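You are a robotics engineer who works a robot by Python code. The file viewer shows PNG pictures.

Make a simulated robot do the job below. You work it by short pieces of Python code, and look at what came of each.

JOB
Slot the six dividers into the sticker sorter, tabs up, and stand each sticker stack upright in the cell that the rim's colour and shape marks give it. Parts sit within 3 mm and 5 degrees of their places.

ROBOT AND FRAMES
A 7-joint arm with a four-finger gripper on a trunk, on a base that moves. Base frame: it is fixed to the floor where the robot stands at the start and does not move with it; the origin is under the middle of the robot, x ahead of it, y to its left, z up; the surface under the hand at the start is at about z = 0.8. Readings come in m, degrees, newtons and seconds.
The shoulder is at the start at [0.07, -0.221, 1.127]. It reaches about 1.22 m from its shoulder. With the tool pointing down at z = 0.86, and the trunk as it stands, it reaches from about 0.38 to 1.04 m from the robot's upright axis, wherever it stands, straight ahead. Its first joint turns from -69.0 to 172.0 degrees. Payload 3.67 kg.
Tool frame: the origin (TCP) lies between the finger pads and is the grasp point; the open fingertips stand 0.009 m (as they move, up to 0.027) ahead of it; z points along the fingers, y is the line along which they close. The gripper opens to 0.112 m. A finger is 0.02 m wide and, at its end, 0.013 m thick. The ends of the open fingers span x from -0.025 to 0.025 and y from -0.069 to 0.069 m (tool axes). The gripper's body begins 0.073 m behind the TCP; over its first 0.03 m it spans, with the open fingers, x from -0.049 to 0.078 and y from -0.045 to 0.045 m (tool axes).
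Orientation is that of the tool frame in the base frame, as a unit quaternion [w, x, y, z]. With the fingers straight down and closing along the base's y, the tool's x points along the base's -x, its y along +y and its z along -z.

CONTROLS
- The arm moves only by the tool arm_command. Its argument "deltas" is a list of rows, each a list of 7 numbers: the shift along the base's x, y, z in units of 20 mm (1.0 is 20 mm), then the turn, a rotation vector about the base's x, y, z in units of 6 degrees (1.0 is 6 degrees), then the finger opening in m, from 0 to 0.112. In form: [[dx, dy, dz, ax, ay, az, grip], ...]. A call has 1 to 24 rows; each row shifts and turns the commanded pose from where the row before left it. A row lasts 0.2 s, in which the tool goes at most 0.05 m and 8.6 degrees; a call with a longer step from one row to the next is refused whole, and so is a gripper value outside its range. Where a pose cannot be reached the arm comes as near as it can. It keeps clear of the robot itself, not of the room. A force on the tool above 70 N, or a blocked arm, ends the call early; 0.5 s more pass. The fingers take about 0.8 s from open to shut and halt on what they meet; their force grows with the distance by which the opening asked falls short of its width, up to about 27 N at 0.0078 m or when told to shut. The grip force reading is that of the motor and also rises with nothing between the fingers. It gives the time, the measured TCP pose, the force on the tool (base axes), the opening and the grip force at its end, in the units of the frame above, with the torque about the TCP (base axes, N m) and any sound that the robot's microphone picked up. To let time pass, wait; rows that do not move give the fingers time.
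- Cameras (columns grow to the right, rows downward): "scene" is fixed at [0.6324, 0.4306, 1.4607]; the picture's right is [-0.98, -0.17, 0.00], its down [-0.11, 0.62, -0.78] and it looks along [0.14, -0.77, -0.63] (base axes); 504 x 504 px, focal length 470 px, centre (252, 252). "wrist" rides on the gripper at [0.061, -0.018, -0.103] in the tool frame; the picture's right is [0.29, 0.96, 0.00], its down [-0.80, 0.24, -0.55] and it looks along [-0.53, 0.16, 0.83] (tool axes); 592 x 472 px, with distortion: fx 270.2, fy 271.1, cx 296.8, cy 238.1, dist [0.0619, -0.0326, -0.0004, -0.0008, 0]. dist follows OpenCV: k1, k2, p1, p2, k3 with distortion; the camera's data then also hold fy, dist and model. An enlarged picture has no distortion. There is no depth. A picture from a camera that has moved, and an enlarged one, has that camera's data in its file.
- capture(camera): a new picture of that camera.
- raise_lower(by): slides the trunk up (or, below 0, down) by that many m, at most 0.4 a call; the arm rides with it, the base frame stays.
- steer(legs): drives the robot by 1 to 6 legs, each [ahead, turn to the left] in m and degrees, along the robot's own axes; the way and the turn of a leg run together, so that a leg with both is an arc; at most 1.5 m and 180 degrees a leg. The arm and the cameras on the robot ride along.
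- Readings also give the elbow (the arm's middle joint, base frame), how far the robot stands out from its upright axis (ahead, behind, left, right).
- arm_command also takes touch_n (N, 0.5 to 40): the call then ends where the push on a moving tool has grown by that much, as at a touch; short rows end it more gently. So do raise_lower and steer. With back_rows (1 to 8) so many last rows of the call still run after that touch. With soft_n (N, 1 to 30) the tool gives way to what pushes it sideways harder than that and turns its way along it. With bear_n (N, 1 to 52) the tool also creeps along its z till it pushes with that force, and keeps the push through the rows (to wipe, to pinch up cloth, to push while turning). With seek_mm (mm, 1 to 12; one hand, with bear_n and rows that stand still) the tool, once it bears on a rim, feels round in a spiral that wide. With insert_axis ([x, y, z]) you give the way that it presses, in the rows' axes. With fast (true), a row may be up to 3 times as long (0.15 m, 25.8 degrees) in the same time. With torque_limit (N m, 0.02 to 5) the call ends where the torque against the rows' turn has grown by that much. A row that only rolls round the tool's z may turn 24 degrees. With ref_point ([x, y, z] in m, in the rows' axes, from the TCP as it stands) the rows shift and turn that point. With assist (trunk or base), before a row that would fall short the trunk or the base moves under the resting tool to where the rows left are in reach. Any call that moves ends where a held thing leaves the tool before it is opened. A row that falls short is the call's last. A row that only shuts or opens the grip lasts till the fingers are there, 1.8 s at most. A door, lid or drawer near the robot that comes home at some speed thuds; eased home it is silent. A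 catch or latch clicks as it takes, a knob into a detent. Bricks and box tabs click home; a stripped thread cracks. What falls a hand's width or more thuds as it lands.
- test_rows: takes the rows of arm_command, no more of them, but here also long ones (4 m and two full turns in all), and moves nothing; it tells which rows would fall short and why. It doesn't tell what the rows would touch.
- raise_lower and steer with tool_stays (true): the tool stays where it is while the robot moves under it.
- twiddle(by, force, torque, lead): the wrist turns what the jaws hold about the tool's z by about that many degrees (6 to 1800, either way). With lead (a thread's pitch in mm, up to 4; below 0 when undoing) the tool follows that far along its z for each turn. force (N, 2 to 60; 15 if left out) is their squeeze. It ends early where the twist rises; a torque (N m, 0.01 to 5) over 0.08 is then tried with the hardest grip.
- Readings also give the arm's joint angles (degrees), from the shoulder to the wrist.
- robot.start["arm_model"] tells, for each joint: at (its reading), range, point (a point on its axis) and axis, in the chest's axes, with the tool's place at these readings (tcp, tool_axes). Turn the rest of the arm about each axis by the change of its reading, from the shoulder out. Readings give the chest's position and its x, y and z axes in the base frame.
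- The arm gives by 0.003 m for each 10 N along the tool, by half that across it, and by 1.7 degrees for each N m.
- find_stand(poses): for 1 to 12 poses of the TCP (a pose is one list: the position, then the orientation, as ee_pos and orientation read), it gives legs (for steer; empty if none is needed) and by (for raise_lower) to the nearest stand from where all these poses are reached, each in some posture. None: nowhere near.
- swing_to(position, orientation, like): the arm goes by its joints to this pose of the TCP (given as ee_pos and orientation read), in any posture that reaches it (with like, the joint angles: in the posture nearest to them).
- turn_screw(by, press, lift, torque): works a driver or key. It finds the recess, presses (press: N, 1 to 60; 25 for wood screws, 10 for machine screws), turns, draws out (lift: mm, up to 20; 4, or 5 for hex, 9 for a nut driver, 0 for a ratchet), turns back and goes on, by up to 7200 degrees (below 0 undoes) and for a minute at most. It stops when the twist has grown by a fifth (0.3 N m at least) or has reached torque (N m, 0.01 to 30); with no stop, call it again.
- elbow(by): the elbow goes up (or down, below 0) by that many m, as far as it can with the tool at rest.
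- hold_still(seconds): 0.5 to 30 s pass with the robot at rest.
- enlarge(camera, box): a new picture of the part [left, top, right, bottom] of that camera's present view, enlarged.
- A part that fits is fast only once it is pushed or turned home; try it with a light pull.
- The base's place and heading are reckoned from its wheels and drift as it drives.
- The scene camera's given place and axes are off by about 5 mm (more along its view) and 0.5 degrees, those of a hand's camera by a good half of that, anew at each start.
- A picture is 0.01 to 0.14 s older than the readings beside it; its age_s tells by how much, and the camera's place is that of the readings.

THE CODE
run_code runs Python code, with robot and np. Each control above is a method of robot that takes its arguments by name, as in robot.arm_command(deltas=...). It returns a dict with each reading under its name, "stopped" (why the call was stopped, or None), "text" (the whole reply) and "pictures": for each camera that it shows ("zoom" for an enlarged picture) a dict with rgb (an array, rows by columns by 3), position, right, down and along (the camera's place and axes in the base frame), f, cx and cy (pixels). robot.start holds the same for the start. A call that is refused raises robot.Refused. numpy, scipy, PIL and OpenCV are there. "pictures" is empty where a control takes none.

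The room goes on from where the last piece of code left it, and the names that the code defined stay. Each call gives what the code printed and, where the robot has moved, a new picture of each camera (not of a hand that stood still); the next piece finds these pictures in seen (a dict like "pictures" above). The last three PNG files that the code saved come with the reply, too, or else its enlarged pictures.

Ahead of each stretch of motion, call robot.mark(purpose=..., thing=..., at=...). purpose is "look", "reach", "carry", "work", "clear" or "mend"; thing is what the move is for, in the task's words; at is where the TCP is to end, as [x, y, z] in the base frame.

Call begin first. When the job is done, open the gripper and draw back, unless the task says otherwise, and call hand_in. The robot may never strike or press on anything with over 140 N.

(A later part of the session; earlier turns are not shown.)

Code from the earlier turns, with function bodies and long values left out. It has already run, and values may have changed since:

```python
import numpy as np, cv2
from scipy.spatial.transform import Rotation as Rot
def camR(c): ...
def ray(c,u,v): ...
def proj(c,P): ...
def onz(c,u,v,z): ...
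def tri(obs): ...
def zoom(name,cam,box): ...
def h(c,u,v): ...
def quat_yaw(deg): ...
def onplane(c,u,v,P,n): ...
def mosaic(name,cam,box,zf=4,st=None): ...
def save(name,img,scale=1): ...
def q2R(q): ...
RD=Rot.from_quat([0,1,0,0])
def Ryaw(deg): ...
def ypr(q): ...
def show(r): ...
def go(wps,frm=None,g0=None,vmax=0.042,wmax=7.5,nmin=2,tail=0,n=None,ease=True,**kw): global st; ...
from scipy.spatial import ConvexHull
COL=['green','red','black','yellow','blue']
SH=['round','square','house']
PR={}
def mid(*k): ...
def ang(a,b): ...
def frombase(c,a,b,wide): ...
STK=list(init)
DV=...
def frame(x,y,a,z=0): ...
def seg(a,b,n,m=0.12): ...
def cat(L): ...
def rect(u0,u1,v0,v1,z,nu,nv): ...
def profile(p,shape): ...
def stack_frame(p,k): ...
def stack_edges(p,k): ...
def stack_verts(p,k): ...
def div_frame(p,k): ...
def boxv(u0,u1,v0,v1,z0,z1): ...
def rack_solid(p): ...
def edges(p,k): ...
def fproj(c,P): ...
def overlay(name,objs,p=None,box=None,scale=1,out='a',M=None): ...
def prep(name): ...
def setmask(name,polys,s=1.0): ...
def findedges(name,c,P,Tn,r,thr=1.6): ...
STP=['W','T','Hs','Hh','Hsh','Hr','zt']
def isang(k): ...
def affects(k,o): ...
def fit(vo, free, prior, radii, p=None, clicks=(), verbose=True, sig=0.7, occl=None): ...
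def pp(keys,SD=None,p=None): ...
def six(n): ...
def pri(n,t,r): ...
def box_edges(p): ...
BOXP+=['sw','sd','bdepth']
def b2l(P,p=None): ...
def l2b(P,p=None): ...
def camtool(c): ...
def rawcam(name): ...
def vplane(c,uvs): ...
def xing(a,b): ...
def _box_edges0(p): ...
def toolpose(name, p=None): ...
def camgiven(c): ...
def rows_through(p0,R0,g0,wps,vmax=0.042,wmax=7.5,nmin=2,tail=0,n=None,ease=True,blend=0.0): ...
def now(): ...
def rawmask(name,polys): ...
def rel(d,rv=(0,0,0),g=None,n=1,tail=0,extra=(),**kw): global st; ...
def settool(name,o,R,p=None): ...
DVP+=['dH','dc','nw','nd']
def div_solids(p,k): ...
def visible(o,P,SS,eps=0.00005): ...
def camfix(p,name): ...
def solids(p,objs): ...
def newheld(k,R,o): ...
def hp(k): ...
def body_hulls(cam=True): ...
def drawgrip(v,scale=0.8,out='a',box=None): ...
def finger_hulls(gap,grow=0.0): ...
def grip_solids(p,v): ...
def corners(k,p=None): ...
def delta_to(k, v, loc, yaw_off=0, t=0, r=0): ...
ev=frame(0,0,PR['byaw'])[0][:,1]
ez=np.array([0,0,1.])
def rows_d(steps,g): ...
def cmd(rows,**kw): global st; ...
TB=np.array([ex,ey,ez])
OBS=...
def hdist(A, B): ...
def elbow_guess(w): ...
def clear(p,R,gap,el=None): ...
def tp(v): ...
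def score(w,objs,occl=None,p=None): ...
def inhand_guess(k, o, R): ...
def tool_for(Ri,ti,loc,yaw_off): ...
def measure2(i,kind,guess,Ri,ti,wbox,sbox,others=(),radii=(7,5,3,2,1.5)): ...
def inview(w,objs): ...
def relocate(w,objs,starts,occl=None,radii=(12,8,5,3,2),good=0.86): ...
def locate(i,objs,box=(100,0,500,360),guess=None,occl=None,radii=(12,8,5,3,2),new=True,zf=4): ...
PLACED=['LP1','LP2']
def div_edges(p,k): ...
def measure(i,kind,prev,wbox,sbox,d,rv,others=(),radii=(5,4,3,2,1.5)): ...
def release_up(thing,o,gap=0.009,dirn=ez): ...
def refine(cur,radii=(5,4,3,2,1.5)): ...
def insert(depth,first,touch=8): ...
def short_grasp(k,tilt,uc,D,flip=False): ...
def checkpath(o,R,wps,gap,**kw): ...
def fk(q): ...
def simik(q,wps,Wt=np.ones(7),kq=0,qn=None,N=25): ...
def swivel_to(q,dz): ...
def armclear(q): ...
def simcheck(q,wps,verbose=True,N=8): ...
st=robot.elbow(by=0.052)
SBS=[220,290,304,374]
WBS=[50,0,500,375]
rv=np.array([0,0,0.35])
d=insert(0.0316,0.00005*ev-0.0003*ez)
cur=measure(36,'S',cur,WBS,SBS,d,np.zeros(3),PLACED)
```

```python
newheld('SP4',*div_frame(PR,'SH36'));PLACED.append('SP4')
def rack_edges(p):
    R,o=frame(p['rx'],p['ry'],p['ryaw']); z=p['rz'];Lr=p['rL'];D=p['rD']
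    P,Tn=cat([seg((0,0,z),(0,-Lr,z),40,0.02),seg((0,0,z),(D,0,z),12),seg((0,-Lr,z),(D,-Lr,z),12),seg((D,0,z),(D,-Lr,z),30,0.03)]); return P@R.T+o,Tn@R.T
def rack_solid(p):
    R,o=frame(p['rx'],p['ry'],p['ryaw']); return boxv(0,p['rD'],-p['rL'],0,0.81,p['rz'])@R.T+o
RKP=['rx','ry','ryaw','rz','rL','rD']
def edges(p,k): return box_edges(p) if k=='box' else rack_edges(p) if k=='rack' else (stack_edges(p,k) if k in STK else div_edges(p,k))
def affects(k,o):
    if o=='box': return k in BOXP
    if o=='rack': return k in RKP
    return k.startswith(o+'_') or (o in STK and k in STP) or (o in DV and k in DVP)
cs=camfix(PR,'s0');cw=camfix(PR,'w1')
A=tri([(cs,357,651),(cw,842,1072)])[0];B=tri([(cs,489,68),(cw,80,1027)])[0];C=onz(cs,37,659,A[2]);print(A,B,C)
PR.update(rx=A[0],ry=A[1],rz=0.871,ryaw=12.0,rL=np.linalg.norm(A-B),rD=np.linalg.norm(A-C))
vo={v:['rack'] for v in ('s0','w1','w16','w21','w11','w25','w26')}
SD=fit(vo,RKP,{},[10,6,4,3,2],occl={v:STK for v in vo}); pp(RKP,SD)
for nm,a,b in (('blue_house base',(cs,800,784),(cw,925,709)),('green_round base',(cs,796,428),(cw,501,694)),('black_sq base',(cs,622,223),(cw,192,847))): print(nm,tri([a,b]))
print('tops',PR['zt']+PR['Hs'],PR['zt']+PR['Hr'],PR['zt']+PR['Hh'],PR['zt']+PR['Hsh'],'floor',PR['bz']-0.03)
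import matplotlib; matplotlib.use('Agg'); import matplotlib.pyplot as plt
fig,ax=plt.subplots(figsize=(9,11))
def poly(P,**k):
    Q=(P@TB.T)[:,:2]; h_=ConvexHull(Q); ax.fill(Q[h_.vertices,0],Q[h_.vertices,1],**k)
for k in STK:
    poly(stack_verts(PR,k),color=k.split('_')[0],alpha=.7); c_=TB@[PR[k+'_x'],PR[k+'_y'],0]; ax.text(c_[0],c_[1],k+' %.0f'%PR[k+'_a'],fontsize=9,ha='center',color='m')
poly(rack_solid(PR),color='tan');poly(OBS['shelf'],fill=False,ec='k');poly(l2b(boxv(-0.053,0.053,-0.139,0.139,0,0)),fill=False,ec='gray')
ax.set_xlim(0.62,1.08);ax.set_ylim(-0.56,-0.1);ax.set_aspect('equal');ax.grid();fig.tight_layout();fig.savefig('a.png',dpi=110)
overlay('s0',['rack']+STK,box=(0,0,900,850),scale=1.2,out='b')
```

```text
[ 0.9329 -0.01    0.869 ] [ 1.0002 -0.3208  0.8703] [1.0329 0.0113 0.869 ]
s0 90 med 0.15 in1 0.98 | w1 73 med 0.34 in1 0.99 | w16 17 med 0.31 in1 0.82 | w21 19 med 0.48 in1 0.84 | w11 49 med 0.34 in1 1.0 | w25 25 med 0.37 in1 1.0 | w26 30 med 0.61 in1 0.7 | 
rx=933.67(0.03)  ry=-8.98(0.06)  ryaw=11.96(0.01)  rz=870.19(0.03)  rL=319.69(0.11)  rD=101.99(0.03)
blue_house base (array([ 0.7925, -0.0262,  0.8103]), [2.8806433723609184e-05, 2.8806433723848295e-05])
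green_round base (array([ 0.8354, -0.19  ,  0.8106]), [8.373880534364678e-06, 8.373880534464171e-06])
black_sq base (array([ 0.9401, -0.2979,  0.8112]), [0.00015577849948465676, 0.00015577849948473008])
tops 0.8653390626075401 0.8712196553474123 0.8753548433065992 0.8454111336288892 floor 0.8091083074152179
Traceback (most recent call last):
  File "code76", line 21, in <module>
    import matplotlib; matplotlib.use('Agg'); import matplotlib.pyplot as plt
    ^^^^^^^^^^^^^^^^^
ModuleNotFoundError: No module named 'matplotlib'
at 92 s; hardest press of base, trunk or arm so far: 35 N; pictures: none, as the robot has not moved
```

```python
zb=0.8104
for k in ('Hs','Hr','Hh','Hsh'): PR[k]+=PR['zt']-zb
PR['zt']=zb; pp(STP)
def drawmap(stks,extra=(),out='a'):
    S=2800;img=np.full((int(0.46*S),int(0.46*S),3),255,np.uint8)
    def px(P): Q=(np.atleast_2d(P)@TB.T); return np.stack([(Q[:,0]-0.62)*S,(-0.1-Q[:,1])*S],1).astype(np.int32)
    cols=dict(green=(60,170,80),red=(220,60,60),black=(90,90,90),yellow=(240,200,40),blue=(70,110,220))
    cv2.fillPoly(img,[cv2.convexHull(px(rack_solid(PR)))],(210,180,140))
    for P in (OBS['shelf'],l2b(boxv(-0.053,0.053,-0.139,0.139,0,0))): cv2.polylines(img,[cv2.convexHull(px(P))],True,(0,0,0),1)
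    for k in stks: cv2.fillPoly(img,[cv2.convexHull(px(stack_verts(PR,k)))],cols[k.split('_')[0]])
    for k in stks: cv2.putText(img,k.split('_')[1]+' %.0f'%PR[k+'_a'],tuple(int(x) for x in px([PR[k+'_x'],PR[k+'_y'],0])[0]-[40,-5]),0,0.55,(0,0,0),1,cv2.LINE_AA)
    for P in extra: cv2.polylines(img,[cv2.convexHull(px(P))],True,(255,0,255),1)
    save(out,img,0.8)
drawmap(STK)
def fhull(gap):
    H=[]; yk=gap/2+0.0132; zk=-0.0803+np.sqrt(0.0552**2-(yk-0.0265)**2); a=np.linspace(0,2*np.pi,8,endpoint=False); g=gap/2
    for s in (-1,1):
        ex_=lambda pr:np.array([(x,s*y+0.0004,z) for x in (-0.025,0.0256) for y,z in pr])
        H.append(ex_([(g,zk+0.0495),(g+0.010,zk+0.0505),(g+0.0138,zk+0.046),(g+0.0138,zk+0.028),(g,zk+0.028)]))
        H.append(ex_([(g,zk+0.028),(g+0.0138,zk+0.028),(g+0.019,zk+0.005),(g,zk+0.005)]))
        H.append(ex_([(yk+0.0087*np.cos(t),zk+0.0087*np.sin(t)) for t in a]))
    return H
TIP=0.0252
def stack_grasp(k,tilt=0,flip=False,tipz=0.044,off=0.0):
    # tilt>0 leans the wrist toward the stack's -width axis
    a=PR[k+'_a']; R0,c=stack_frame(PR,k); n,l=R0[:,0],R0[:,1]
    R=Rot.from_rotvec(np.radians(tilt)*n)*Ryaw(a+(90 if flip else -90))
    tip=c+l*off+ez*(tipz+0.0253*abs(np.sin(np.radians(tilt)))*0.0)
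    return tip-R.apply([0.0003,0.0004,TIP]),R
def pick_clear(k,g,R,gap,others):
    H=[h_@R.as_matrix().T+g for h_ in fhull(gap)]; out=[]
    for o in list(others)+['rack']:
        B=rack_solid(PR) if o=='rack' else stack_verts(PR,o)
        if o!='rack' and np.hypot(PR[o+'_x']-g[0],PR[o+'_y']-g[1])>0.095: continue
        out.append((o,round(min(hdist(A,B) for A in H)*1000,1)))
    return sorted(out,key=lambda x:x[1])
for k in STK:
    g,R=stack_grasp(k); print(k,(TB@g)[:2].round(3),pick_clear(k,g,R,0.028,[o for o in STK if o!=k])[:3],clear(g,R,0.028)[0],clear(g+[0,0,.06],R,0.028)[0])
```

```text
W=49.92  T=17.99  Hs=54.94  Hh=64.95  Hsh=35.01  Hr=60.82  zt=810.40
black_square [ 0.896 -0.469] [('rack', 0.9), ('blue_square', 4.2), ('green_house', 10.3)] ('body-sidewall', 33) ('body-sidewall', 33)
blue_square [ 0.897 -0.403] [('rack', 3.5), ('green_square', 7.6), ('yellow_round', 13.4)] ('ball-sidewall', 106) ('cam-shelf', 102)
green_square [ 0.901 -0.355] [('blue_square', 0.0), ('blue_round', 0.0), ('rack', 0.0)] ('cam-wall', 78) ('cam-wall', 78)
yellow_square [ 0.91  -0.189] [('red_house', 0.0), ('rack', 0.0), ('red_round', 13.0)] ('ball-shelf', -25) ('ball-poster', -25)
red_square [ 0.794 -0.208] [('blue_house', 0.0), ('black_house', 11.7), ('yellow_house', 37.1)] ('ball-shelf', 92) ('body-shelf', 86)
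green_house [ 0.834 -0.468] [('black_square', 5.1), ('black_round', 18.7), ('yellow_round', 19.0)] ('body-sidewall', 38) ('body-sidewall', 38)
blue_house [ 0.803 -0.164] [('red_square', 0.0), ('black_house', 20.1), ('red_house', 46.1)] ('ball-shelf', 82) ('cam-shelf', 51)
red_house [ 0.884 -0.193] [('yellow_square', 0.0), ('black_house', 0.0), ('rack', 9.0)] ('ball-shelf', 1) ('ball-poster', 1)
black_house [ 0.85  -0.221] [('red_house', 0.0), ('red_round', 1.0), ('red_square', 7.4)] ('ball-shelf', 35) ('body-shelf', 34)
yellow_house [ 0.828 -0.288] [('green_round', 7.3), ('black_house', 19.7), ('red_square', 26.2)] ('ball-shelf', 71) ('body-shelf', 65)
black_round [ 0.802 -0.411] [('yellow_round', 0.0), ('green_house', 10.0), ('green_round', 38.3)] ('ball-sidewall', 98) ('ball-sidewall', 98)
green_round [ 0.816 -0.337] [('yellow_round', 0.0), ('yellow_house', 9.7), ('black_round', 22.6)] ('ball-shelf', 109) ('cam-shelf', 93)
blue_round [ 0.9   -0.307] [('rack', 0.0), ('red_round', 9.3), ('green_square', 11.4)] ('ball-shelf', 33) ('body-shelf', 43)
yellow_round [ 0.839 -0.389] [('black_round', 0.0), ('green_round', 8.6), ('blue_square', 13.4)] ('ball-sidewall', 120) ('ball-sidewall', 120)
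red_round [ 0.897 -0.25 ] [('blue_round', 0.0), ('rack', 0.0), ('yellow_square', 1.1)] ('ball-shelf', -8) ('ball-poster', 0)
at 92 s; hardest press of base, trunk or arm so far: 35 N; pictures: a.png
```

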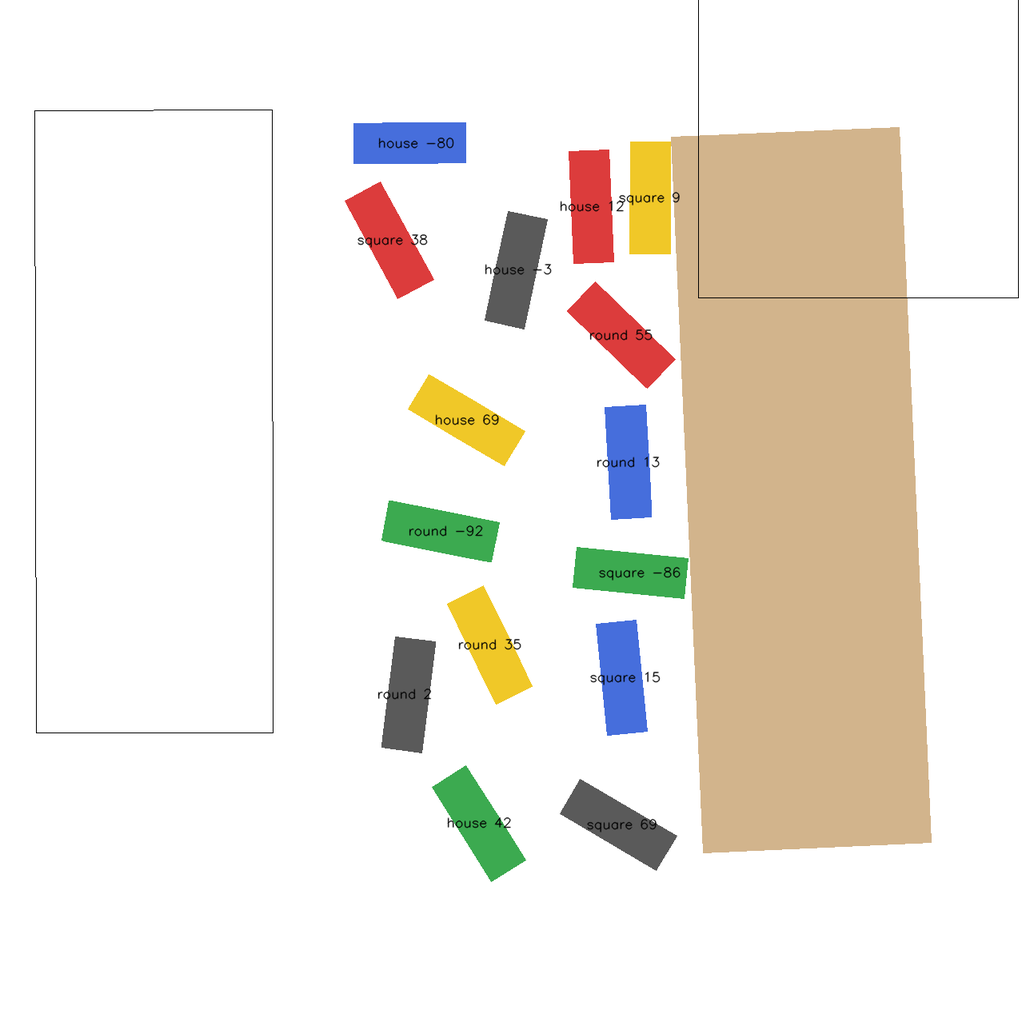

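```python
def fhull(gap):
    H=[]; yk=gap/2+0.0132; zk=-0.0803+np.sqrt(0.0552**2-(yk-0.0265)**2); a=np.linspace(0,2*np.pi,8,endpoint=False); g=gap/2
    for s in (-1,1):
        for x0,x1 in ((0.0036,0.0256),(-0.025,-0.003)):
            ex_=lambda pr,m=0:np.array([(x,s*y+0.0004,z) for x in (x0+m,x1-m) for y,z in pr])
            H.append(np.vstack([ex_([(g,zk+0.0495),(g+0.009,zk+0.0503)],0.0015),ex_([(g,zk+0.046),(g+0.0131,zk+0.046),(g+0.0131,zk+0.022),(g,zk+0.022)])]))
            H.append(np.vstack([ex_([(g,zk+0.022),(g+0.0131,zk+0.022),(g+0.019,zk+0.005),(g,zk+0.005)]),ex_([(yk+0.0087*np.cos(t),zk+0.0087*np.sin(t)) for t in a])]))
    return H
def stack_grasp(k,tilt=0,flip=False,tipz=0.044,off=0.0,lean=0.0,width=False):
    # face grip: off along the width axis, tilt>0 leans the wrist toward -width axis, lean>0 toward -normal axis
    a=PR[k+'_a']; R0,c=stack_frame(PR,k); n,l=R0[:,0],R0[:,1]
    if width: R=Rot.from_rotvec(-np.radians(lean)*l)*Ryaw(a+(180 if flip else 0)); tip=c+n*off+ez*tipz
    else: R=Rot.from_rotvec(-np.radians(lean)*l)*Rot.from_rotvec(np.radians(tilt)*n)*Ryaw(a+(90 if flip else -90)); tip=c+l*off+ez*tipz
    return tip-R.apply([0.0003,0.0004,TIP]),R
def contact(k,g,R):
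    R0,c=stack_frame(PR,k); pr=profile(PR,k.split('_')[1]).astype(np.float32)*1000; out=[]
    for x0,x1 in ((0.0053,0.0248),(-0.0242,-0.0047)):
        P=(R.apply([(x0,0,0.0235),(x1,0,0.0235),(x1,0,-0.018),(x0,0,-0.018)])+g-c)@R0
        out.append(round(cv2.intersectConvexConvex(pr,(P[:,1:]*1000).astype(np.float32))[0]))
    return out
def search(k,others,offs,tilts,tips,gap,leans=(0,),top=6,flip=False,minc=40):
    res=[]
    for off in offs:
        for tl in tilts:
            for tz in tips:
                for ln in leans:
                    g,R=stack_grasp(k,tl,flip,tz,off,ln); ca=contact(k,g,R)
                    if sum(ca)<minc: continue
                    pc=pick_clear(k,g,R,gap,others); res.append((pc[0][1],off,tl,tz,ln,ca,pc[:3],g,R))
    res.sort(key=lambda x:-x[0])
    for r in res[:top]: print('  ',r[:7],clear(r[7],r[8],gap)[0])
for k in ('blue_round','blue_square','yellow_square','green_square','red_round','black_square'):
    Rr,o_=frame(PR['rx'],PR['ry'],PR['ryaw']); P=(stack_verts(PR,k)-o_)@Rr; b=P[P[:,2]<0.82]; print(k,'to rack face',np.sort(-b[:,0]*1000).round(1))
print('red_round'); search('red_round',['red_house','yellow_square','blue_round'],np.arange(0.004,0.024,0.002),(-4,-8,-12,-16),(0.044,0.047,0.05),0.024,top=12)
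print('black_house'); search('black_house',['red_house','red_round','yellow_square','red_square','yellow_house'],np.arange(-0.012,0.013,0.004),(0,),(0.044,0.047,0.05),0.024)
```

```text
blue_round to rack face [16.2 16.7 34.2 34.7]
blue_square to rack face [22.3 25.1 40.3 43. ]
yellow_square to rack face [ 0.1  2.7 18.1 20.6]
green_square to rack face [ 0.9  3.4 50.3 52.8]
red_round to rack face [ 2.5 15.7 36.7 49.8]
black_square to rack face [11.4 21.2 53.2 63. ]
red_round
   (0.4, np.float64(0.014), -4, 0.05, 0, [0, 143], [('rack', 0.4), ('red_house', 1.2), ('yellow_square', 3.8)]) ('ball-shelf', 10)
   (0.1, np.float64(0.016), -4, 0.05, 0, [0, 141], [('red_house', 0.1), ('rack', 1.8), ('yellow_square', 3.8)]) ('ball-shelf', 12)
   (0.0, np.float64(0.004), -4, 0.044, 0, [120, 214], [('rack', 0.0), ('red_house', 3.0), ('blue_round', 3.3)]) ('ball-shelf', 3)
   (0.0, np.float64(0.004), -4, 0.047, 0, [82, 154], [('rack', 0.0), ('yellow_square', 3.8), ('red_house', 4.9)]) ('ball-shelf', 3)
   (0.0, np.float64(0.004), -4, 0.05, 0, [48, 97], [('rack', 0.0), ('yellow_square', 3.8), ('red_house', 6.8)]) ('ball-shelf', 3)
   (0.0, np.float64(0.004), -8, 0.044, 0, [125, 203], [('rack', 0.0), ('red_house', 1.8), ('yellow_square', 3.8)]) ('ball-shelf', 15)
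   (0.0, np.float64(0.004), -8, 0.047, 0, [88, 141], [('rack', 0.0), ('red_house', 3.7), ('yellow_square', 3.8)]) ('ball-shelf', 15)
   (0.0, np.float64(0.004), -8, 0.05, 0, [54, 86], [('rack', 0.0), ('yellow_square', 3.8), ('red_house', 5.6)]) ('ball-shelf', 15)
   (0.0, np.float64(0.004), -12, 0.044, 0, [131, 192], [('rack', 0.0), ('red_house', 0.6), ('yellow_square', 3.8)]) ('ball-shelf', 27)
   (0.0, np.float64(0.004), -12, 0.047, 0, [94, 129], [('rack', 0.0), ('red_house', 2.5), ('yellow_square', 3.8)]) ('ball-shelf', 27)
   (0.0, np.float64(0.004), -12, 0.05, 0, [60, 76], [('rack', 0.0), ('yellow_square', 3.8), ('red_house', 4.5)]) ('ball-shelf', 27)
   (0.0, np.float64(0.004), -16, 0.044, 0, [137, 180], [('red_house', 0.0), ('rack', 0.0), ('yellow_square', 3.8)]) ('ball-shelf', 40)
black_house
   (6.4, np.float64(-0.012), 0, 0.05, 0, [137, 0], [('red_round', 6.4), ('red_house', 6.9), ('red_square', 10.6)]) ('ball-shelf', 38)
   (4.8, np.float64(-0.012), 0, 0.047, 0, [194, 0], [('red_round', 4.8), ('red_house', 5.1), ('red_square', 10.6)]) ('ball-shelf', 38)
   (3.8, np.float64(-0.008), 0, 0.05, 0, [108, 0], [('red_house', 3.8), ('red_round', 6.4), ('red_square', 10.1)]) ('ball-shelf', 37)
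   (3.5, np.float64(-0.012), 0, 0.044, 0, [252, 0], [('red_house', 3.5), ('red_round', 3.7), ('red_square', 10.6)]) ('ball-shelf', 38)
   (2.1, np.float64(-0.008), 0, 0.047, 0, [153, 0], [('red_house', 2.1), ('red_round', 4.8), ('red_square', 10.1)]) ('ball-shelf', 37)
   (0.7, np.float64(-0.004), 0, 0.05, 0, [61, 3], [('red_house', 0.7), ('red_round', 6.4), ('red_square', 10.1)]) ('ball-shelf', 36)
at 92 s; hardest press of base, trunk or arm so far: 35 N; pictures: none, as the robot has not moved
```

```python
def stack_grasp(k,tilt=0,flip=False,tipz=0.044,off=0.0,lean=0.0,width=False,bias=0.0):
    a=PR[k+'_a']; R0,c=stack_frame(PR,k); n,l=R0[:,0],R0[:,1]
    if width: R=Rot.from_rotvec(-np.radians(lean)*l)*Ryaw(a+(180 if flip else 0)); tip=c+n*off+l*bias+ez*tipz
    else: R=Rot.from_rotvec(-np.radians(lean)*l)*Rot.from_rotvec(np.radians(tilt)*n)*Ryaw(a+(90 if flip else -90)); tip=c+l*off+n*bias+ez*tipz
    return tip-R.apply([0.0003,0.0004,TIP]),R
print('red_round')
res=[]
for off in np.arange(0.012,0.0221,0.001):
  for tl in (-3,-6,-9):
    for tz in (0.050,0.052,0.054):
        g,R=stack_grasp('red_round',tl,False,tz,off,0,bias=-0.001); pc=pick_clear('red_round',g,R,0.024,['red_house','yellow_square','blue_round'])
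        res.append((pc[0][1],round(off,4),tl,tz,contact('red_round',g,R),pc[:3],clear(g,R,0.024)[0]))
for tz in (0.050,0.052,0.054):
    for r in sorted([x for x in res if x[3]==tz],key=lambda x:-x[0])[:3]: print('  ',r)
print('yellow_square')
for off in (-0.018,-0.020,-0.022):
    for ln in (4,6):
        for tz in (0.043,0.046):
            g,R=stack_grasp('yellow_square',0,False,tz,off,ln,True); print('  ',off,ln,tz,pick_clear('yellow_square',g,R,0.058,['red_house','blue_round'])[:2],'closed',pick_clear('yellow_square',g,R,0.0495,['red_house'])[:2],clear(g,R,0.05)[0])
ORDER=['black_house','red_round','yellow_square','red_house','red_square','blue_house','yellow_house','blue_round','blue_square','green_square','green_round','black_round','yellow_round','green_house','black_square']
for i,k in enumerate(ORDER):
    if k in ('red_round','yellow_square'): continue
    rest=ORDER[i+1:]; fl=PR[k+'_a']<-45; out=[]
    for off in np.arange(-0.016,0.0161,0.002):
        g,R=stack_grasp(k,0,fl,0.044,off); pc=pick_clear(k,g,R,0.026,rest); out.append((round(off*1000),pc[0][1],pc[0][0]))
    print(k,round(PR[k+'_a']),[(a,b) for a,b,c in out],out[8][2])
```

```text
red_round
   (1.5, np.float64(0.015), -3, 0.05, [0, 147], [('red_house', 1.5), ('rack', 1.7), ('yellow_square', 4.8)], ('ball-shelf', 8))
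   (1.1, np.float64(0.014), -3, 0.05, [0, 147], [('rack', 1.1), ('red_house', 2.1), ('yellow_square', 4.8)], ('ball-shelf', 8))
   (1.1, np.float64(0.014), -6, 0.05, [0, 133], [('red_house', 1.1), ('rack', 1.3), ('yellow_square', 4.8)], ('ball-shelf', 17))
   (2.2, np.float64(0.016), -3, 0.052, [0, 107], [('red_house', 2.2), ('rack', 2.4), ('yellow_square', 4.9)], ('ball-shelf', 9))
   (1.9, np.float64(0.015), -6, 0.052, [0, 93], [('red_house', 1.9), ('rack', 2.0), ('yellow_square', 4.8)], ('ball-shelf', 18))
   (1.7, np.float64(0.015), -3, 0.052, [0, 108], [('rack', 1.7), ('red_house', 2.8), ('yellow_square', 4.9)], ('ball-shelf', 8))
   (2.9, np.float64(0.017), -3, 0.054, [0, 67], [('red_house', 2.9), ('rack', 3.1), ('yellow_square', 5.7)], ('ball-shelf', 10))
   (2.7, np.float64(0.014), -9, 0.054, [0, 41], [('rack', 2.7), ('red_house', 2.8), ('yellow_square', 5.2)], ('ball-shelf', 26))
   (2.6, np.float64(0.016), -6, 0.054, [0, 53], [('red_house', 2.6), ('rack', 2.9), ('yellow_square', 5.5)], ('ball-shelf', 18))
yellow_square
   -0.018 4 0.043 [('rack', 3.0), ('red_house', 6.0)] closed [('red_house', 2.0), ('rack', 2.2)] ('ball-shelf', 10)
   -0.018 4 0.046 [('rack', 3.0), ('red_house', 7.9)] closed [('rack', 2.2), ('red_house', 3.9)] ('ball-shelf', 10)
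   -0.018 6 0.043 [('rack', 3.2), ('red_house', 5.6)] closed [('red_house', 1.7), ('rack', 2.4)] ('ball-shelf', 18)
   -0.018 6 0.046 [('rack', 3.2), ('red_house', 7.5)] closed [('rack', 2.4), ('red_house', 3.6)] ('ball-shelf', 18)
   -0.02 4 0.043 [('rack', 4.7), ('red_house', 6.1)] closed [('red_house', 2.1), ('rack', 4.2)] ('ball-shelf', 12)
   -0.02 4 0.046 [('rack', 4.7), ('red_house', 8.0)] closed [('red_house', 4.0), ('rack', 4.2)] ('ball-shelf', 12)
   -0.02 6 0.043 [('rack', 5.0), ('red_house', 5.7)] closed [('red_house', 1.8), ('rack', 4.4)] ('ball-shelf', 20)
   -0.02 6 0.046 [('rack', 5.0), ('red_house', 7.7)] closed [('red_house', 3.7), ('rack', 4.4)] ('ball-shelf', 20)
   -0.022 4 0.043 [('red_house', 6.2), ('rack', 6.6)] closed [('red_house', 2.2), ('rack', 6.2)] ('ball-shelf', 14)
   -0.022 4 0.046 [('rack', 6.6), ('red_house', 8.1)] closed [('red_house', 4.1), ('rack', 6.2)] ('ball-shelf', 14)
   -0.022 6 0.043 [('red_house', 5.9), ('rack', 6.8)] closed [('red_house', 1.9), ('rack', 6.4)] ('ball-shelf', 22)
   -0.022 6 0.046 [('rack', 6.8), ('red_house', 7.8)] closed [('red_house', 3.8), ('rack', 6.4)] ('ball-shelf', 22)
black_house -3 [(-16, 3.1), (-14, 3.8), (-12, 2.7), (-10, 1.6), (-8, 0.1), (-6, 0.0), (-4, 0.0), (-2, 0.0), (0, 0.0), (2, 0.0), (4, 0.0), (6, 0.0), (8, 0.0), (10, 0.0), (12, 0.0), (14, 0.0), (16, 0.0)] red_house
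red_house 12 [(-16, 10.7), (-14, 10.7), (-12, 10.7), (-10, 10.7), (-8, 10.7), (-6, 10.7), (-4, 10.7), (-2, 10.7), (0, 10.7), (2, 10.7), (4, 10.7), (6, 10.7), (8, 10.7), (10, 10.7), (12, 10.7), (14, 10.7), (16, 10.7)] rack
red_square 38 [(-16, 13.8), (-14, 12.1), (-12, 10.3), (-10, 8.5), (-8, 6.8), (-6, 5.0), (-4, 3.2), (-2, 1.5), (0, 0.0), (2, 0.0), (4, 0.0), (6, 0.0), (8, 0.0), (10, 0.0), (12, 0.0), (14, 0.0), (16, 0.0)] blue_house
blue_house -80 [(-16, 107.9), (-14, 105.9), (-12, 103.9), (-10, 101.9), (-8, 99.9), (-6, 97.9), (-4, 95.9), (-2, 93.9), (0, 91.9), (2, 89.9), (4, 87.9), (6, 85.9), (8, 83.9), (10, 81.9), (12, 79.9), (14, 77.9), (16, 75.9)] rack
yellow_house 69 [(-16, 6.7), (-14, 6.7), (-12, 6.7), (-10, 6.7), (-8, 6.7), (-6, 7.0), (-4, 7.6), (-2, 8.3), (0, 8.9), (2, 9.6), (4, 10.3), (6, 11.0), (8, 11.6), (10, 12.3), (12, 13.0), (14, 13.6), (16, 14.3)] green_round
blue_round 13 [(-16, 0.0), (-14, 0.0), (-12, 0.0), (-10, 0.0), (-8, 0.0), (-6, 0.0), (-4, 0.0), (-2, 0.0), (0, 0.0), (2, 0.0), (4, 0.0), (6, 0.0), (8, 0.0), (10, 0.0), (12, 0.0), (14, 0.0), (16, 0.0)] rack
blue_square 15 [(-16, 2.0), (-14, 4.0), (-12, 4.6), (-10, 4.7), (-8, 4.8), (-6, 4.9), (-4, 5.0), (-2, 5.1), (0, 5.2), (2, 5.3), (4, 4.0), (6, 2.1), (8, 0.1), (10, 0.0), (12, 0.0), (14, 0.0), (16, 0.0)] rack
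green_square -86 [(-16, 12.7), (-14, 12.0), (-12, 10.1), (-10, 8.1), (-8, 6.1), (-6, 4.1), (-4, 2.1), (-2, 0.2), (0, 0.0), (2, 0.0), (4, 0.0), (6, 0.0), (8, 0.0), (10, 0.0), (12, 0.0), (14, 0.0), (16, 0.0)] rack
green_round -92 [(-16, 6.7), (-14, 5.6), (-12, 4.5), (-10, 3.4), (-8, 2.3), (-6, 1.1), (-4, 0.0), (-2, 0.0), (0, 0.0), (2, 0.0), (4, 0.0), (6, 0.0), (8, 0.0), (10, 0.0), (12, 0.0), (14, 0.0), (16, 0.0)] yellow_round
black_round 2 [(-16, 2.3), (-14, 3.5), (-12, 4.2), (-10, 3.1), (-8, 2.0), (-6, 0.9), (-4, 0.0), (-2, 0.0), (0, 0.0), (2, 0.0), (4, 0.0), (6, 0.0), (8, 0.0), (10, 0.0), (12, 0.0), (14, 0.0), (16, 0.0)] yellow_round
yellow_round 35 [(-16, 12.1), (-14, 13.5), (-12, 14.9), (-10, 16.3), (-8, 17.8), (-6, 19.2), (-4, 20.7), (-2, 22.2), (0, 23.7), (2, 25.3), (4, 26.9), (6, 28.6), (8, 30.3), (10, 32.1), (12, 33.8), (14, 35.6), (16, 37.5)] green_house
green_house 42 [(-16, 7.4), (-14, 7.0), (-12, 6.8), (-10, 6.8), (-8, 6.8), (-6, 6.8), (-4, 6.8), (-2, 6.8), (0, 6.8), (2, 6.8), (4, 6.8), (6, 6.8), (8, 6.8), (10, 6.8), (12, 7.2), (14, 8.1), (16, 9.3)] black_square
black_square 69 [(-16, 0.0), (-14, 0.0), (-12, 0.0), (-10, 0.0), (-8, 0.0), (-6, 0.0), (-4, 0.0), (-2, 0.1), (0, 1.8), (2, 3.5), (4, 5.1), (6, 6.8), (8, 8.5), (10, 10.2), (12, 11.8), (14, 13.5), (16, 15.2)] rack
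at 92 s; hardest press of base, trunk or arm so far: 35 N; pictures: none, as the robot has not moved
```

```python
res=[]
for tl in (-15,-20,-25,-30,-35):
  rr=[]
  for off in np.arange(-0.012,0.0141,0.002):
    for tz in np.arange(0.048,0.0621,0.001):
        g,R=stack_grasp('red_round',tl,False,tz,off,0,bias=-0.001); ca=contact('red_round',g,R)
        if sum(ca)<110 or sum(ca)>190: continue
        pc=pick_clear('red_round',g,R,0.024,['red_house','yellow_square','blue_round'])
        rr.append((pc[0][1],round(float(off),4),tl,round(float(tz),3),ca,pc[:4]))
  for r in sorted(rr,key=lambda x:-x[0])[:2]: print('  ',r)
for k,rest in (('yellow_round',['black_round','green_round','green_house','black_square']),('black_round',['yellow_round','green_round','green_house']),('green_round',['yellow_round','black_round'])):
    for b in (0,-0.001,0.001):
        out=[]
        for off in np.arange(-0.016,0.0161,0.002):
            g,R=stack_grasp(k,0,PR[k+'_a']<-45,0.044,off,bias=b); pc=pick_clear(k,g,R,0.025,rest); out.append((round(off*1000),pc[0][1]))
        print(k,b,out)
for tl in (0,10,20):
    rr=[]
    for off in np.arange(-0.018,0.0061,0.002):
      for tz in (0.045,0.047,0.049,0.051,0.053):
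        g,R=stack_grasp('black_house',tl,False,tz,off,0,bias=-0.001); ca=contact('black_house',g,R)
        if sum(ca)<150: continue
        pc=pick_clear('black_house',g,R,0.025,['red_house','red_round','red_square']); rr.append((pc[0][1],round(float(off),4),tl,tz,ca,pc[:3]))
    for r in sorted(rr,key=lambda x:-x[0])[:2]: print('  ',r)
```

```text
(0.0, -0.012, -15, 0.053, [175, 0], [('rack', 0.0), ('blue_round', 3.6), ('yellow_square', 8.8), ('red_house', 18.1)])
   (0.0, -0.012, -15, 0.054, [156, 0], [('rack', 0.0), ('blue_round', 4.4), ('yellow_square', 9.0), ('red_house', 18.6)])
   (0.1, 0.008, -20, 0.049, [41, 86], [('red_house', 0.1), ('rack', 0.1), ('yellow_square', 4.8), ('blue_round', 13.1)])
   (0.0, -0.012, -20, 0.054, [182, 0], [('rack', 0.0), ('blue_round', 6.3), ('yellow_square', 8.3), ('red_house', 17.7)])
   (2.0, -0.008, -25, 0.058, [111, 0], [('rack', 2.0), ('yellow_square', 6.1), ('blue_round', 13.1), ('red_house', 15.7)])
   (1.9, -0.006, -25, 0.057, [114, 0], [('rack', 1.9), ('yellow_square', 5.0), ('blue_round', 13.2), ('red_house', 13.5)])
   (3.7, -0.002, -30, 0.056, [114, 0], [('rack', 3.7), ('yellow_square', 4.8), ('red_house', 9.1), ('blue_round', 16.1)])
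   (3.6, -0.004, -30, 0.057, [120, 0], [('rack', 3.6), ('yellow_square', 4.8), ('red_house', 11.3), ('blue_round', 16.0)])
   (4.9, -0.006, -35, 0.06, [113, 0], [('yellow_square', 4.9), ('rack', 5.5), ('red_house', 14.1), ('blue_round', 18.4)])
   (4.8, -0.006, -35, 0.059, [130, 0], [('yellow_square', 4.8), ('rack', 4.8), ('red_house', 13.5), ('blue_round', 17.7)])
yellow_round 0 [(-16, 0.0), (-14, 0.0), (-12, 0.0), (-10, 0.0), (-8, 0.0), (-6, 0.0), (-4, 0.0), (-2, 0.0), (0, 0.0), (2, 0.0), (4, 0.0), (6, 0.0), (8, 0.2), (10, 0.0), (12, 0.0), (14, 0.0), (16, 0.0)]
yellow_round -0.001 [(-16, 0.0), (-14, 0.0), (-12, 0.0), (-10, 0.0), (-8, 0.0), (-6, 0.0), (-4, 0.0), (-2, 0.0), (0, 0.0), (2, 0.0), (4, 0.0), (6, 0.0), (8, 0.0), (10, 0.0), (12, 0.0), (14, 0.0), (16, 0.0)]
yellow_round 0.001 [(-16, 0.0), (-14, 0.0), (-12, 0.0), (-10, 0.0), (-8, 0.0), (-6, 0.0), (-4, 0.0), (-2, 0.0), (0, 0.0), (2, 0.0), (4, 0.0), (6, 0.0), (8, 0.8), (10, 0.0), (12, 0.0), (14, 0.0), (16, 0.0)]
black_round 0 [(-16, 2.6), (-14, 3.8), (-12, 4.6), (-10, 3.5), (-8, 2.4), (-6, 1.3), (-4, 0.2), (-2, 0.0), (0, 0.0), (2, 0.0), (4, 0.0), (6, 0.0), (8, 0.0), (10, 0.0), (12, 0.0), (14, 0.0), (16, 0.0)]
black_round -0.001 [(-16, 3.1), (-14, 4.3), (-12, 5.4), (-10, 4.4), (-8, 3.3), (-6, 2.2), (-4, 1.1), (-2, 0.0), (0, 0.0), (2, 0.0), (4, 0.0), (6, 0.0), (8, 0.0), (10, 0.0), (12, 0.0), (14, 0.0), (16, 0.0)]
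black_round 0.001 [(-16, 2.1), (-14, 3.3), (-12, 3.8), (-10, 2.7), (-8, 1.6), (-6, 0.5), (-4, 0.0), (-2, 0.0), (0, 0.0), (2, 0.0), (4, 0.0), (6, 0.0), (8, 0.0), (10, 0.0), (12, 0.0), (14, 0.0), (16, 0.0)]
green_round 0 [(-16, 7.1), (-14, 6.0), (-12, 4.9), (-10, 3.7), (-8, 2.6), (-6, 1.5), (-4, 0.4), (-2, 0.0), (0, 0.0), (2, 0.0), (4, 0.0), (6, 0.0), (8, 0.0), (10, 0.0), (12, 0.0), (14, 0.0), (16, 0.0)]
green_round -0.001 [(-16, 7.8), (-14, 6.7), (-12, 5.6), (-10, 4.5), (-8, 3.4), (-6, 2.2), (-4, 1.1), (-2, 0.0), (0, 0.0), (2, 0.0), (4, 0.0), (6, 0.0), (8, 0.0), (10, 0.0), (12, 0.0), (14, 0.0), (16, 0.0)]
green_round 0.001 [(-16, 6.4), (-14, 5.2), (-12, 4.1), (-10, 3.0), (-8, 1.9), (-6, 0.8), (-4, 0.0), (-2, 0.0), (0, 0.0), (2, 0.0), (4, 0.0), (6, 0.0), (8, 0.0), (10, 0.0), (12, 0.0), (14, 0.0), (16, 0.0)]
   (6.8, -0.016, 0, 0.049, [162, 0], [('red_round', 6.8), ('red_square', 8.6), ('red_house', 9.5)])
   (6.6, -0.014, 0, 0.049, [163, 0], [('red_round', 6.6), ('red_house', 8.0), ('red_square', 8.7)])
   (5.8, -0.014, 10, 0.047, [154, 0], [('red_round', 5.8), ('red_square', 8.6), ('red_house', 9.5)])
   (5.4, -0.014, 10, 0.045, [193, 0], [('red_round', 5.4), ('red_house', 8.3), ('red_square', 8.6)])
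   (4.5, -0.012, 20, 0.045, [150, 0], [('red_round', 4.5), ('red_square', 8.6), ('red_house', 10.0)])
   (3.9, -0.01, 20, 0.045, [150, 1], [('red_round', 3.9), ('red_house', 8.4), ('red_square', 8.7)])
at 92 s; hardest press of base, trunk or arm so far: 35 N; pictures: none, as the robot has not moved
```

```python
PLAN=[('black_house',dict(off=-0.015,tipz=0.047,bias=-0.001),0.025),
('red_round',dict(off=-0.006,tipz=0.0585,tilt=-35,bias=-0.001),0.024),
('yellow_square',dict(off=-0.020,tipz=0.0435,lean=6,width=True),0.058),
('red_house',dict(tipz=0.044,lean=4),0.028),
('red_square',dict(off=-0.008,tipz=0.0435),0.027),
('blue_house',dict(tipz=0.044,flip=True),0.028),
('yellow_house',dict(tipz=0.044),0.027),
('blue_square',dict(off=-0.002,tipz=0.0435,bias=-0.0005),0.026),
('blue_round',dict(tipz=0.044,bias=-0.0012),0.0235),
('green_square',dict(off=-0.008,tipz=0.0435,flip=True),0.028),
('black_square',dict(off=0.006,tipz=0.0435),0.026),
('green_house',dict(tipz=0.044),0.028),
('black_round',dict(off=-0.014,tipz=0.044,bias=-0.001),0.025),
('yellow_round',dict(tipz=0.044),0.026),
('green_round',dict(tipz=0.044,flip=True),0.028)]
def cell(k):
    c,s=k.split('_'); return np.array([0.036*(SH.index(s)-1),0.056*(COL.index(c)-2),-0.030])
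def stack_inhand(k,g,R,width=False):
    Rs,c=stack_frame(PR,k); Rm=R.as_matrix(); Ri=Rm.T@Rs; t=(c-g)@Rm
    j=1 if width else 0; n=np.array([0,np.sign(Ri[1,j]),0.]); up=Ri[:,2].copy(); up[1]=0; up/=np.linalg.norm(up)
    Rn=np.column_stack([np.cross(n,up),n,up]) if width else np.column_stack([n,np.cross(up,n),up])
    piv=t+Ri[:,2]*0.048; piv[1]=0.0004; return Rn,piv-up*0.048
def place_pose(k,Ri,ti,h):
    best=None
    for yo in (0,180):
        Rt=frame(0,0,PR['byaw']+yo)[0]@Ri.T; R=Rot.from_matrix(Rt); y=(R*RD.inv()).as_euler('ZYX',degrees=True)[0]
        if best is None or abs(y+40)<best[0]: best=(abs(y+40),l2b(cell(k)+[0,0,h])-Rt@ti,R)
    return best[1],best[2]
q=np.array(st['joint angles']); names=[p[0] for p in PLAN]
for i,(k,kw,gap) in enumerate(PLAN):
    g,R=stack_grasp(k,**kw); Ri,ti=stack_inhand(k,g,R,kw.get('width',False)); pp_,Rp=place_pose(k,Ri,ti,0)
    placed=names[:i]; Rs0=frame(0,0,PR['byaw'])[0]
    H=[h_@Rp.as_matrix().T+pp_ for h_ in fhull(0.054 if kw.get('width') else 0.022)]
    ob={a:np.array([(s,*b) for b in profile(PR,a.split('_')[1]) for s in (-.009,.009)])@Rs0.T+l2b(cell(a)) for a in placed}
    for a in PLACED: ob[a]=div_solids(PR,a)[1]
    pl=sorted([(round(min(hdist(A,B) for A in H)*1000,1),a) for a,B in ob.items()])[:2]
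    print(k,'pick',pick_clear(k,g,R,gap,names[i+1:])[:2],'place',pl,'yaw',(R*RD.inv()).as_euler('ZYX',degrees=True).round(0),(Rp*RD.inv()).as_euler('ZYX',degrees=True).round(0))
    q=simcheck(q,[(g+[0,0,0.045],R),(g,R),(g+[0,0,0.075],R)],N=6)[0]
    q=simcheck(q,[(pp_+[0,0,0.075],Rp),(pp_,Rp),(pp_+[0,0,0.04],Rp)],N=6)[0]
```

```text
black_house pick [('red_round', 6.0), ('red_house', 7.6)] place [(6.1, 'LP2'), (8.0, 'SP1')] yaw [-93.   0.   0.] [-81.   0.   0.]
  tightest ('body-shelf', 36) elbow y -0.087 0.09 joint margin -15.0 j 2 end [136. -38. -25.  98.  54. -59.  64.]
  tightest ('body-shelf', 78) elbow y 0.039 0.082 joint margin -14.3 j 2 end [141. -32. -21. 116.  57. -47.  37.]
red_round pick [('rack', 4.5), ('yellow_square', 4.8)] place [(11.6, 'SP1'), (21.4, 'LP1')] yaw [-35. -35.   0.] [-81. -35.   0.]
  tightest ('body-shelf', 45) elbow y 0.072 0.14 joint margin -22.2 j 2 end [141. -45. -18. 104.  49. -22.  16.]
  tightest ('body-shelf', 105) elbow y 0.163 0.221 joint margin -37.3 j 2 end [139. -59. -29. 126.  52. -36.  48.]
yellow_square pick [('rack', 5.0), ('red_house', 6.1)] place [(5.3, 'SP2'), (5.5, 'SP4')] yaw [ 9. -6.  0.] [ 9. -6.  0.]
  tightest ('ball-shelf', 20) elbow y -0.0 0.202 joint margin -32.9 j 2 end [140. -26.  -7.  94.  35. -44. -21.]
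  tightest ('ball-poster', 95) elbow y -0.077 0.0 joint margin -2.5 j 2 end [153. -18.   2. 127.  40. -22. -35.]
red_house pick [('rack', 10.1), ('blue_house', 30.1)] place [(6.5, 'SP1'), (6.5, 'SP3')] yaw [-78.   0.   4.] [-81.   0.   0.]
  tightest ('body-shelf', 14) elbow y -0.02 0.098 joint margin -16.4 j 2 end [135. -39. -24.  94.  56. -57.  53.]
  tightest ('body-shelf', 65) elbow y 0.021 0.092 joint margin -15.5 j 2 end [139. -31. -25. 115.  57. -48.  33.]
red_square pick [('blue_house', 6.5), ('yellow_house', 30.5)] place [(2.9, 'red_house'), (2.9, 'red_round')] yaw [-52.   0.   0.] [-81.   0.   0.]
  tightest ('body-shelf', 81) elbow y 0.04 0.08 joint margin -13.5 j 2 end [143. -37. -17. 105.  51. -53.  24.]
  tightest ('body-shelf', 126) elbow y 0.012 0.075 joint margin -12.9 j 2 end [141. -30. -25. 120.  59. -46.  29.]
blue_house pick [('rack', 92.0)] place [(6.0, 'SP4'), (6.4, 'yellow_square')] yaw [10.  0.  0.] [-81.   0.   0.]
  tightest ('ball-shelf', 82) elbow y 0.029 0.035 joint margin -7.5 j 2 end [146. -29.  -3. 104.  37. -47. -23.]
  tightest ('body-shelf', 107) elbow y 0.051 0.144 joint margin -22.6 j 2 end [147. -45. -14. 116.  63. -53.  45.]
yellow_house pick [('green_round', 8.5), ('blue_round', 27.7)] place [(2.9, 'yellow_square'), (6.2, 'SP4')] yaw [-21.   0.   0.] [-81.   0.   0.]
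  tightest ('body-shelf', 64) elbow y -0.007 0.119 joint margin -18.9 j 2 end [139. -26. -17. 100.  42. -51.  -5.]
  tightest ('body-shelf', 91) elbow y 0.02 0.117 joint margin -18.8 j 2 end [143. -41. -19. 116.  62. -51.  40.]
blue_square pick [('rack', 5.6), ('green_square', 10.0)] place [(2.9, 'blue_house'), (3.2, 'SP4')] yaw [-75.   0.   0.] [-81.   0.   0.]
  tightest ('cam-shelf', 99) elbow y -0.041 0.089 joint margin -15.1 j 2 end [126. -23. -34.  86.  48. -60.  41.]
  tightest ('body-shelf', 92) elbow y 0.001 0.161 joint margin -25.3 j 2 end [149. -48. -13. 121.  67. -54.  41.]
blue_round pick [('rack', 1.5), ('green_square', 11.4)] place [(2.9, 'blue_square'), (6.2, 'SP4')] yaw [-77.   0.   0.] [-81.   0.   0.]
  tightest ('ball-shelf', 34) elbow y 0.027 0.14 joint margin -22.1 j 2 end [129. -31. -32.  88.  51. -61.  48.]
  tightest ('body-shelf', 73) elbow y 0.058 0.176 joint margin -27.7 j 2 end [153. -50. -11. 126.  70. -54.  38.]
green_square pick [('rack', 6.0), ('yellow_round', 19.0)] place [(2.0, 'red_square'), (3.0, 'red_round')] yaw [4. 0. 0.] [-81.   0.   0.]
  tightest ('forearm-shelf', 76) elbow y -0.059 0.137 joint margin -21.7 j 2 end [132. -20. -22.  88.  38. -55. -29.]
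  tightest ('ball-sidewall', 116) elbow y -0.036 0.034 joint margin -8.6 j 2 end [136. -30. -32. 119.  62. -50.  23.]
black_square pick [('green_house', 6.4), ('rack', 6.8)] place [(2.0, 'yellow_square'), (2.6, 'LP1')] yaw [-21.   0.   0.] [-81.   0.   0.]
  tightest ('body-sidewall', 35) elbow y -0.106 0.007 joint margin -5.1 j 2 end [127. -16. -31.  84.  41. -58. -13.]
  tightest ('body-sidewall', 97) elbow y -0.062 0.116 joint margin -19.2 j 2 end [141. -42. -25. 121.  67. -53.  30.]
green_house pick [('yellow_round', 19.2), ('black_round', 19.5)] place [(2.9, 'green_square'), (6.4, 'red_square')] yaw [-48.   0.   0.] [-81.   0.   0.]
  tightest ('body-sidewall', 37) elbow y -0.073 0.082 joint margin -14.5 j 2 end [129. -20. -36.  94.  49. -57.   5.]
  tightest ('ball-sidewall', 63) elbow y -0.047 0.03 joint margin -8.2 j 2 end [133. -30. -34. 113.  62. -53.  26.]
black_round pick [('yellow_round', 6.6), ('green_round', 52.4)] place [(2.0, 'red_round'), (2.9, 'black_square')] yaw [-88.   0.   0.] [-81.   0.   0.]
  tightest ('ball-sidewall', 85) elbow y -0.003 0.021 joint margin -7.1 j 2 end [129. -29. -40. 101.  57. -60.  40.]
  tightest ('ball-sidewall', 125) elbow y 0.026 0.116 joint margin -19.3 j 2 end [142. -41. -27. 126.  69. -53.  25.]
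yellow_round pick [('green_round', 9.5), ('rack', 56.9)] place [(2.9, 'yellow_square'), (5.9, 'SP2')] yaw [-55.   0.   0.] [-81.   0.   0.]
  tightest ('body-sidewall', 120) elbow y -0.005 0.093 joint margin -16.0 j 2 end [130. -28. -35.  97.  53. -59.  14.]
  tightest ('body-shelf', 138) elbow y 0.032 0.17 joint margin -27.3 j 2 end [146. -50. -22. 126.  72. -57.  30.]
green_round pick [('rack', 79.8)] place [(2.9, 'green_square'), (5.9, 'SP3')] yaw [-2.  0.  0.] [-81.   0.   0.]
  tightest ('body-shelf', 102) elbow y -0.001 0.141 joint margin -22.8 j 2 end [136. -28. -25. 101.  49. -54. -33.]
  tightest ('ball-sidewall', 108) elbow y 0.02 0.056 joint margin -11.6 j 2 end [135. -33. -36. 123.  67. -53.  16.]
at 92 s; hardest press of base, trunk or arm so far: 35 N; pictures: none, as the robot has not moved
```

```python
def simik(q,wps,N=25,j2min=-13.3):
    q=np.array(q,float);out=[]
    for pg,Rg in wps:
        p0,R0,_,_=fk(q); rv=(Rg*R0.inv()).as_rotvec()
        for n_,a in enumerate(np.linspace(0,1,3*N+1)[1:]):
            p,R,J,pts=fk(q); e=np.r_[p0+a*(pg-p0)-p,(Rot.from_rotvec(a*rv)*R0*R.inv()).as_rotvec()]
            dq=np.degrees(np.linalg.pinv(J)@e)
            if q[1]+dq[1]<j2min:
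                nl=np.linalg.svd(J)[2][-1]; dq=dq+nl*np.clip((j2min-q[1]-dq[1])/nl[1],-12,12)
            q=q+dq
            if n_%3==2: out.append((q.copy(),fk(q)[3][3]))
    return out
q=np.array(st['joint angles'])
for i,(k,kw,gap) in enumerate(PLAN):
    g,R=stack_grasp(k,**kw); Ri,ti=stack_inhand(k,g,R,kw.get('width',False)); pp_,Rp=place_pose(k,Ri,ti,0); print(k)
    q=simcheck(q,[(g+[0,0,0.045],R),(g,R),(g+[0,0,0.075],R)],N=6)[0]
    q=simcheck(q,[(pp_+[0,0,0.075],Rp),(pp_,Rp),(pp_+[0,0,0.04],Rp)],N=6)[0]
```

```text
black_house
  tightest ('body-shelf', 36) elbow y -0.102 -0.085 joint margin 8.4 j 2 end [142. -13.   2.  98.  13. -44.  93.]
  tightest ('body-shelf', 78) elbow y -0.176 -0.113 joint margin 11.2 j 2 end [146.  -5.   1. 116.   7. -31.  78.]
red_round
  tightest ('body-shelf', 45) elbow y -0.138 -0.094 joint margin 9.7 j 2 end [142.  -8.  15. 104. -69. -32. 110.]
  tightest ('body-shelf', 104) elbow y -0.128 -0.096 joint margin 9.7 j 2 end [148. -11.   9. 126. -56. -38. 144.]
yellow_square
  tightest ('ball-poster', 20) elbow y -0.351 -0.152 joint margin 16.3 j 2 end [126.  17.  42.  94. -56. -54.  44.]
  tightest ('elbow-sidewall', -46) elbow y -0.439 -0.368 joint margin 16.7 j 4 end [140.  25.  31. 127. -70. -40.  62.]
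red_house
  tightest ('elbow-sidewall', 8) elbow y -0.4 -0.265 joint margin 21.7 j 4 end [133.   8.  29.  94. -37. -47. 119.]
  tightest ('elbow-sidewall', -15) elbow y -0.409 -0.302 joint margin 24.6 j 1 end [142.  21.  16. 115. -44. -40. 118.]
red_square
  tightest ('elbow-sidewall', 4) elbow y -0.392 -0.328 joint margin 28.9 j 1 end [136.  16.  32. 105. -45. -49. 100.]
  tightest ('elbow-sidewall', -25) elbow y -0.422 -0.361 joint margin 21.7 j 1 end [145.  23.  14. 120. -47. -38. 120.]
blue_house
  tightest ('elbow-sidewall', -21) elbow y -0.412 -0.356 joint margin 26.1 j 4 end [128.  20.  45. 104. -56. -58.  49.]
  tightest ('elbow-sidewall', 26) elbow y -0.364 -0.256 joint margin 26.4 j 1 end [141.   7.  26. 116. -38. -36. 129.]
yellow_house
  tightest ('elbow-sidewall', -39) elbow y -0.42 -0.302 joint margin 30.5 j 4 end [131.  25.  35. 100. -52. -56.  66.]
  tightest ('elbow-sidewall', -15) elbow y -0.41 -0.303 joint margin 26.0 j 1 end [141.  12.  23. 116. -41. -37. 126.]
blue_square
  tightest ('elbow-sidewall', -29) elbow y -0.408 -0.34 joint margin 30.5 j 1 end [130.  23.  24.  86. -41. -57. 100.]
  tightest ('elbow-sidewall', -2) elbow y -0.399 -0.256 joint margin 23.3 j 4 end [143.   8.  25. 121. -39. -34. 132.]
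blue_round
  tightest ('elbow-sidewall', 26) elbow y -0.351 -0.295 joint margin 27.9 j 4 end [130.  16.  27.  88. -38. -55. 109.]
  tightest ('elbow-sidewall', 38) elbow y -0.349 -0.248 joint margin 18.4 j 4 end [146.   7.  25. 126. -40. -31. 134.]
green_square
  tightest ('elbow-sidewall', -73) elbow y -0.451 -0.323 joint margin 23.5 j 4 end [124.  29.  40.  88. -55. -64.  34.]
  tightest ('elbow-sidewall', -86) elbow y -0.478 -0.451 joint margin 21.8 j 1 end [145.  28.  14. 119. -51. -41. 119.]
black_square
  tightest ('elbow-sidewall', -90) elbow y -0.496 -0.477 joint margin 28.0 j 1 end [126.  33.  34.  84. -53. -64.  48.]
  tightest ('elbow-sidewall', -90) elbow y -0.488 -0.362 joint margin 22.9 j 4 end [143.  19.  20. 121. -48. -37. 128.]
green_house
  tightest ('elbow-sidewall', -90) elbow y -0.501 -0.408 joint margin 26.6 j 4 end [133.  34.  26.  94. -52. -59.  77.]
  tightest ('elbow-sidewall', -90) elbow y -0.499 -0.455 joint margin 25.0 j 1 end [142.  29.  16. 113. -50. -44. 117.]
black_round
  tightest ('elbow-sidewall', -68) elbow y -0.462 -0.445 joint margin 28.7 j 1 end [139.  28.  19. 101. -45. -51. 117.]
  tightest ('elbow-sidewall', -53) elbow y -0.451 -0.382 joint margin 18.2 j 4 end [146.  21.  18. 126. -51. -36. 129.]
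yellow_round
  tightest ('elbow-sidewall', -72) elbow y -0.457 -0.418 joint margin 22.7 j 4 end [133.  29.  29.  97. -50. -57.  89.]
  tightest ('elbow-sidewall', -50) elbow y -0.45 -0.32 joint margin 17.8 j 4 end [145.  15.  23. 126. -48. -34. 135.]
green_round
  tightest ('elbow-sidewall', -90) elbow y -0.481 -0.379 joint margin 21.6 j 4 end [130.  32.  38. 101. -59. -61.  47.]
  tightest ('elbow-sidewall', -90) elbow y -0.504 -0.483 joint margin 19.1 j 1 end [148.  32.  13. 123. -57. -42. 123.]
at 92 s; hardest press of base, trunk or arm so far: 35 N; pictures: none, as the robot has not moved
```

```python
from PIL import Image
p=robot.capture(camera='scene')['pictures']['scene']
Image.fromarray(p['rgb']).resize((1008,1008),Image.LANCZOS).save('a.png')
c=mosaic('s_tmp','scene',[100,140,330,330],4,st)
Image.fromarray(c['rgb']).save('b.png')
print(c['rgb'].shape)
```

```text
(760, 920, 3)
at 92 s; hardest press of base, trunk or arm so far: 35 N; pictures: a.png, b.png
```

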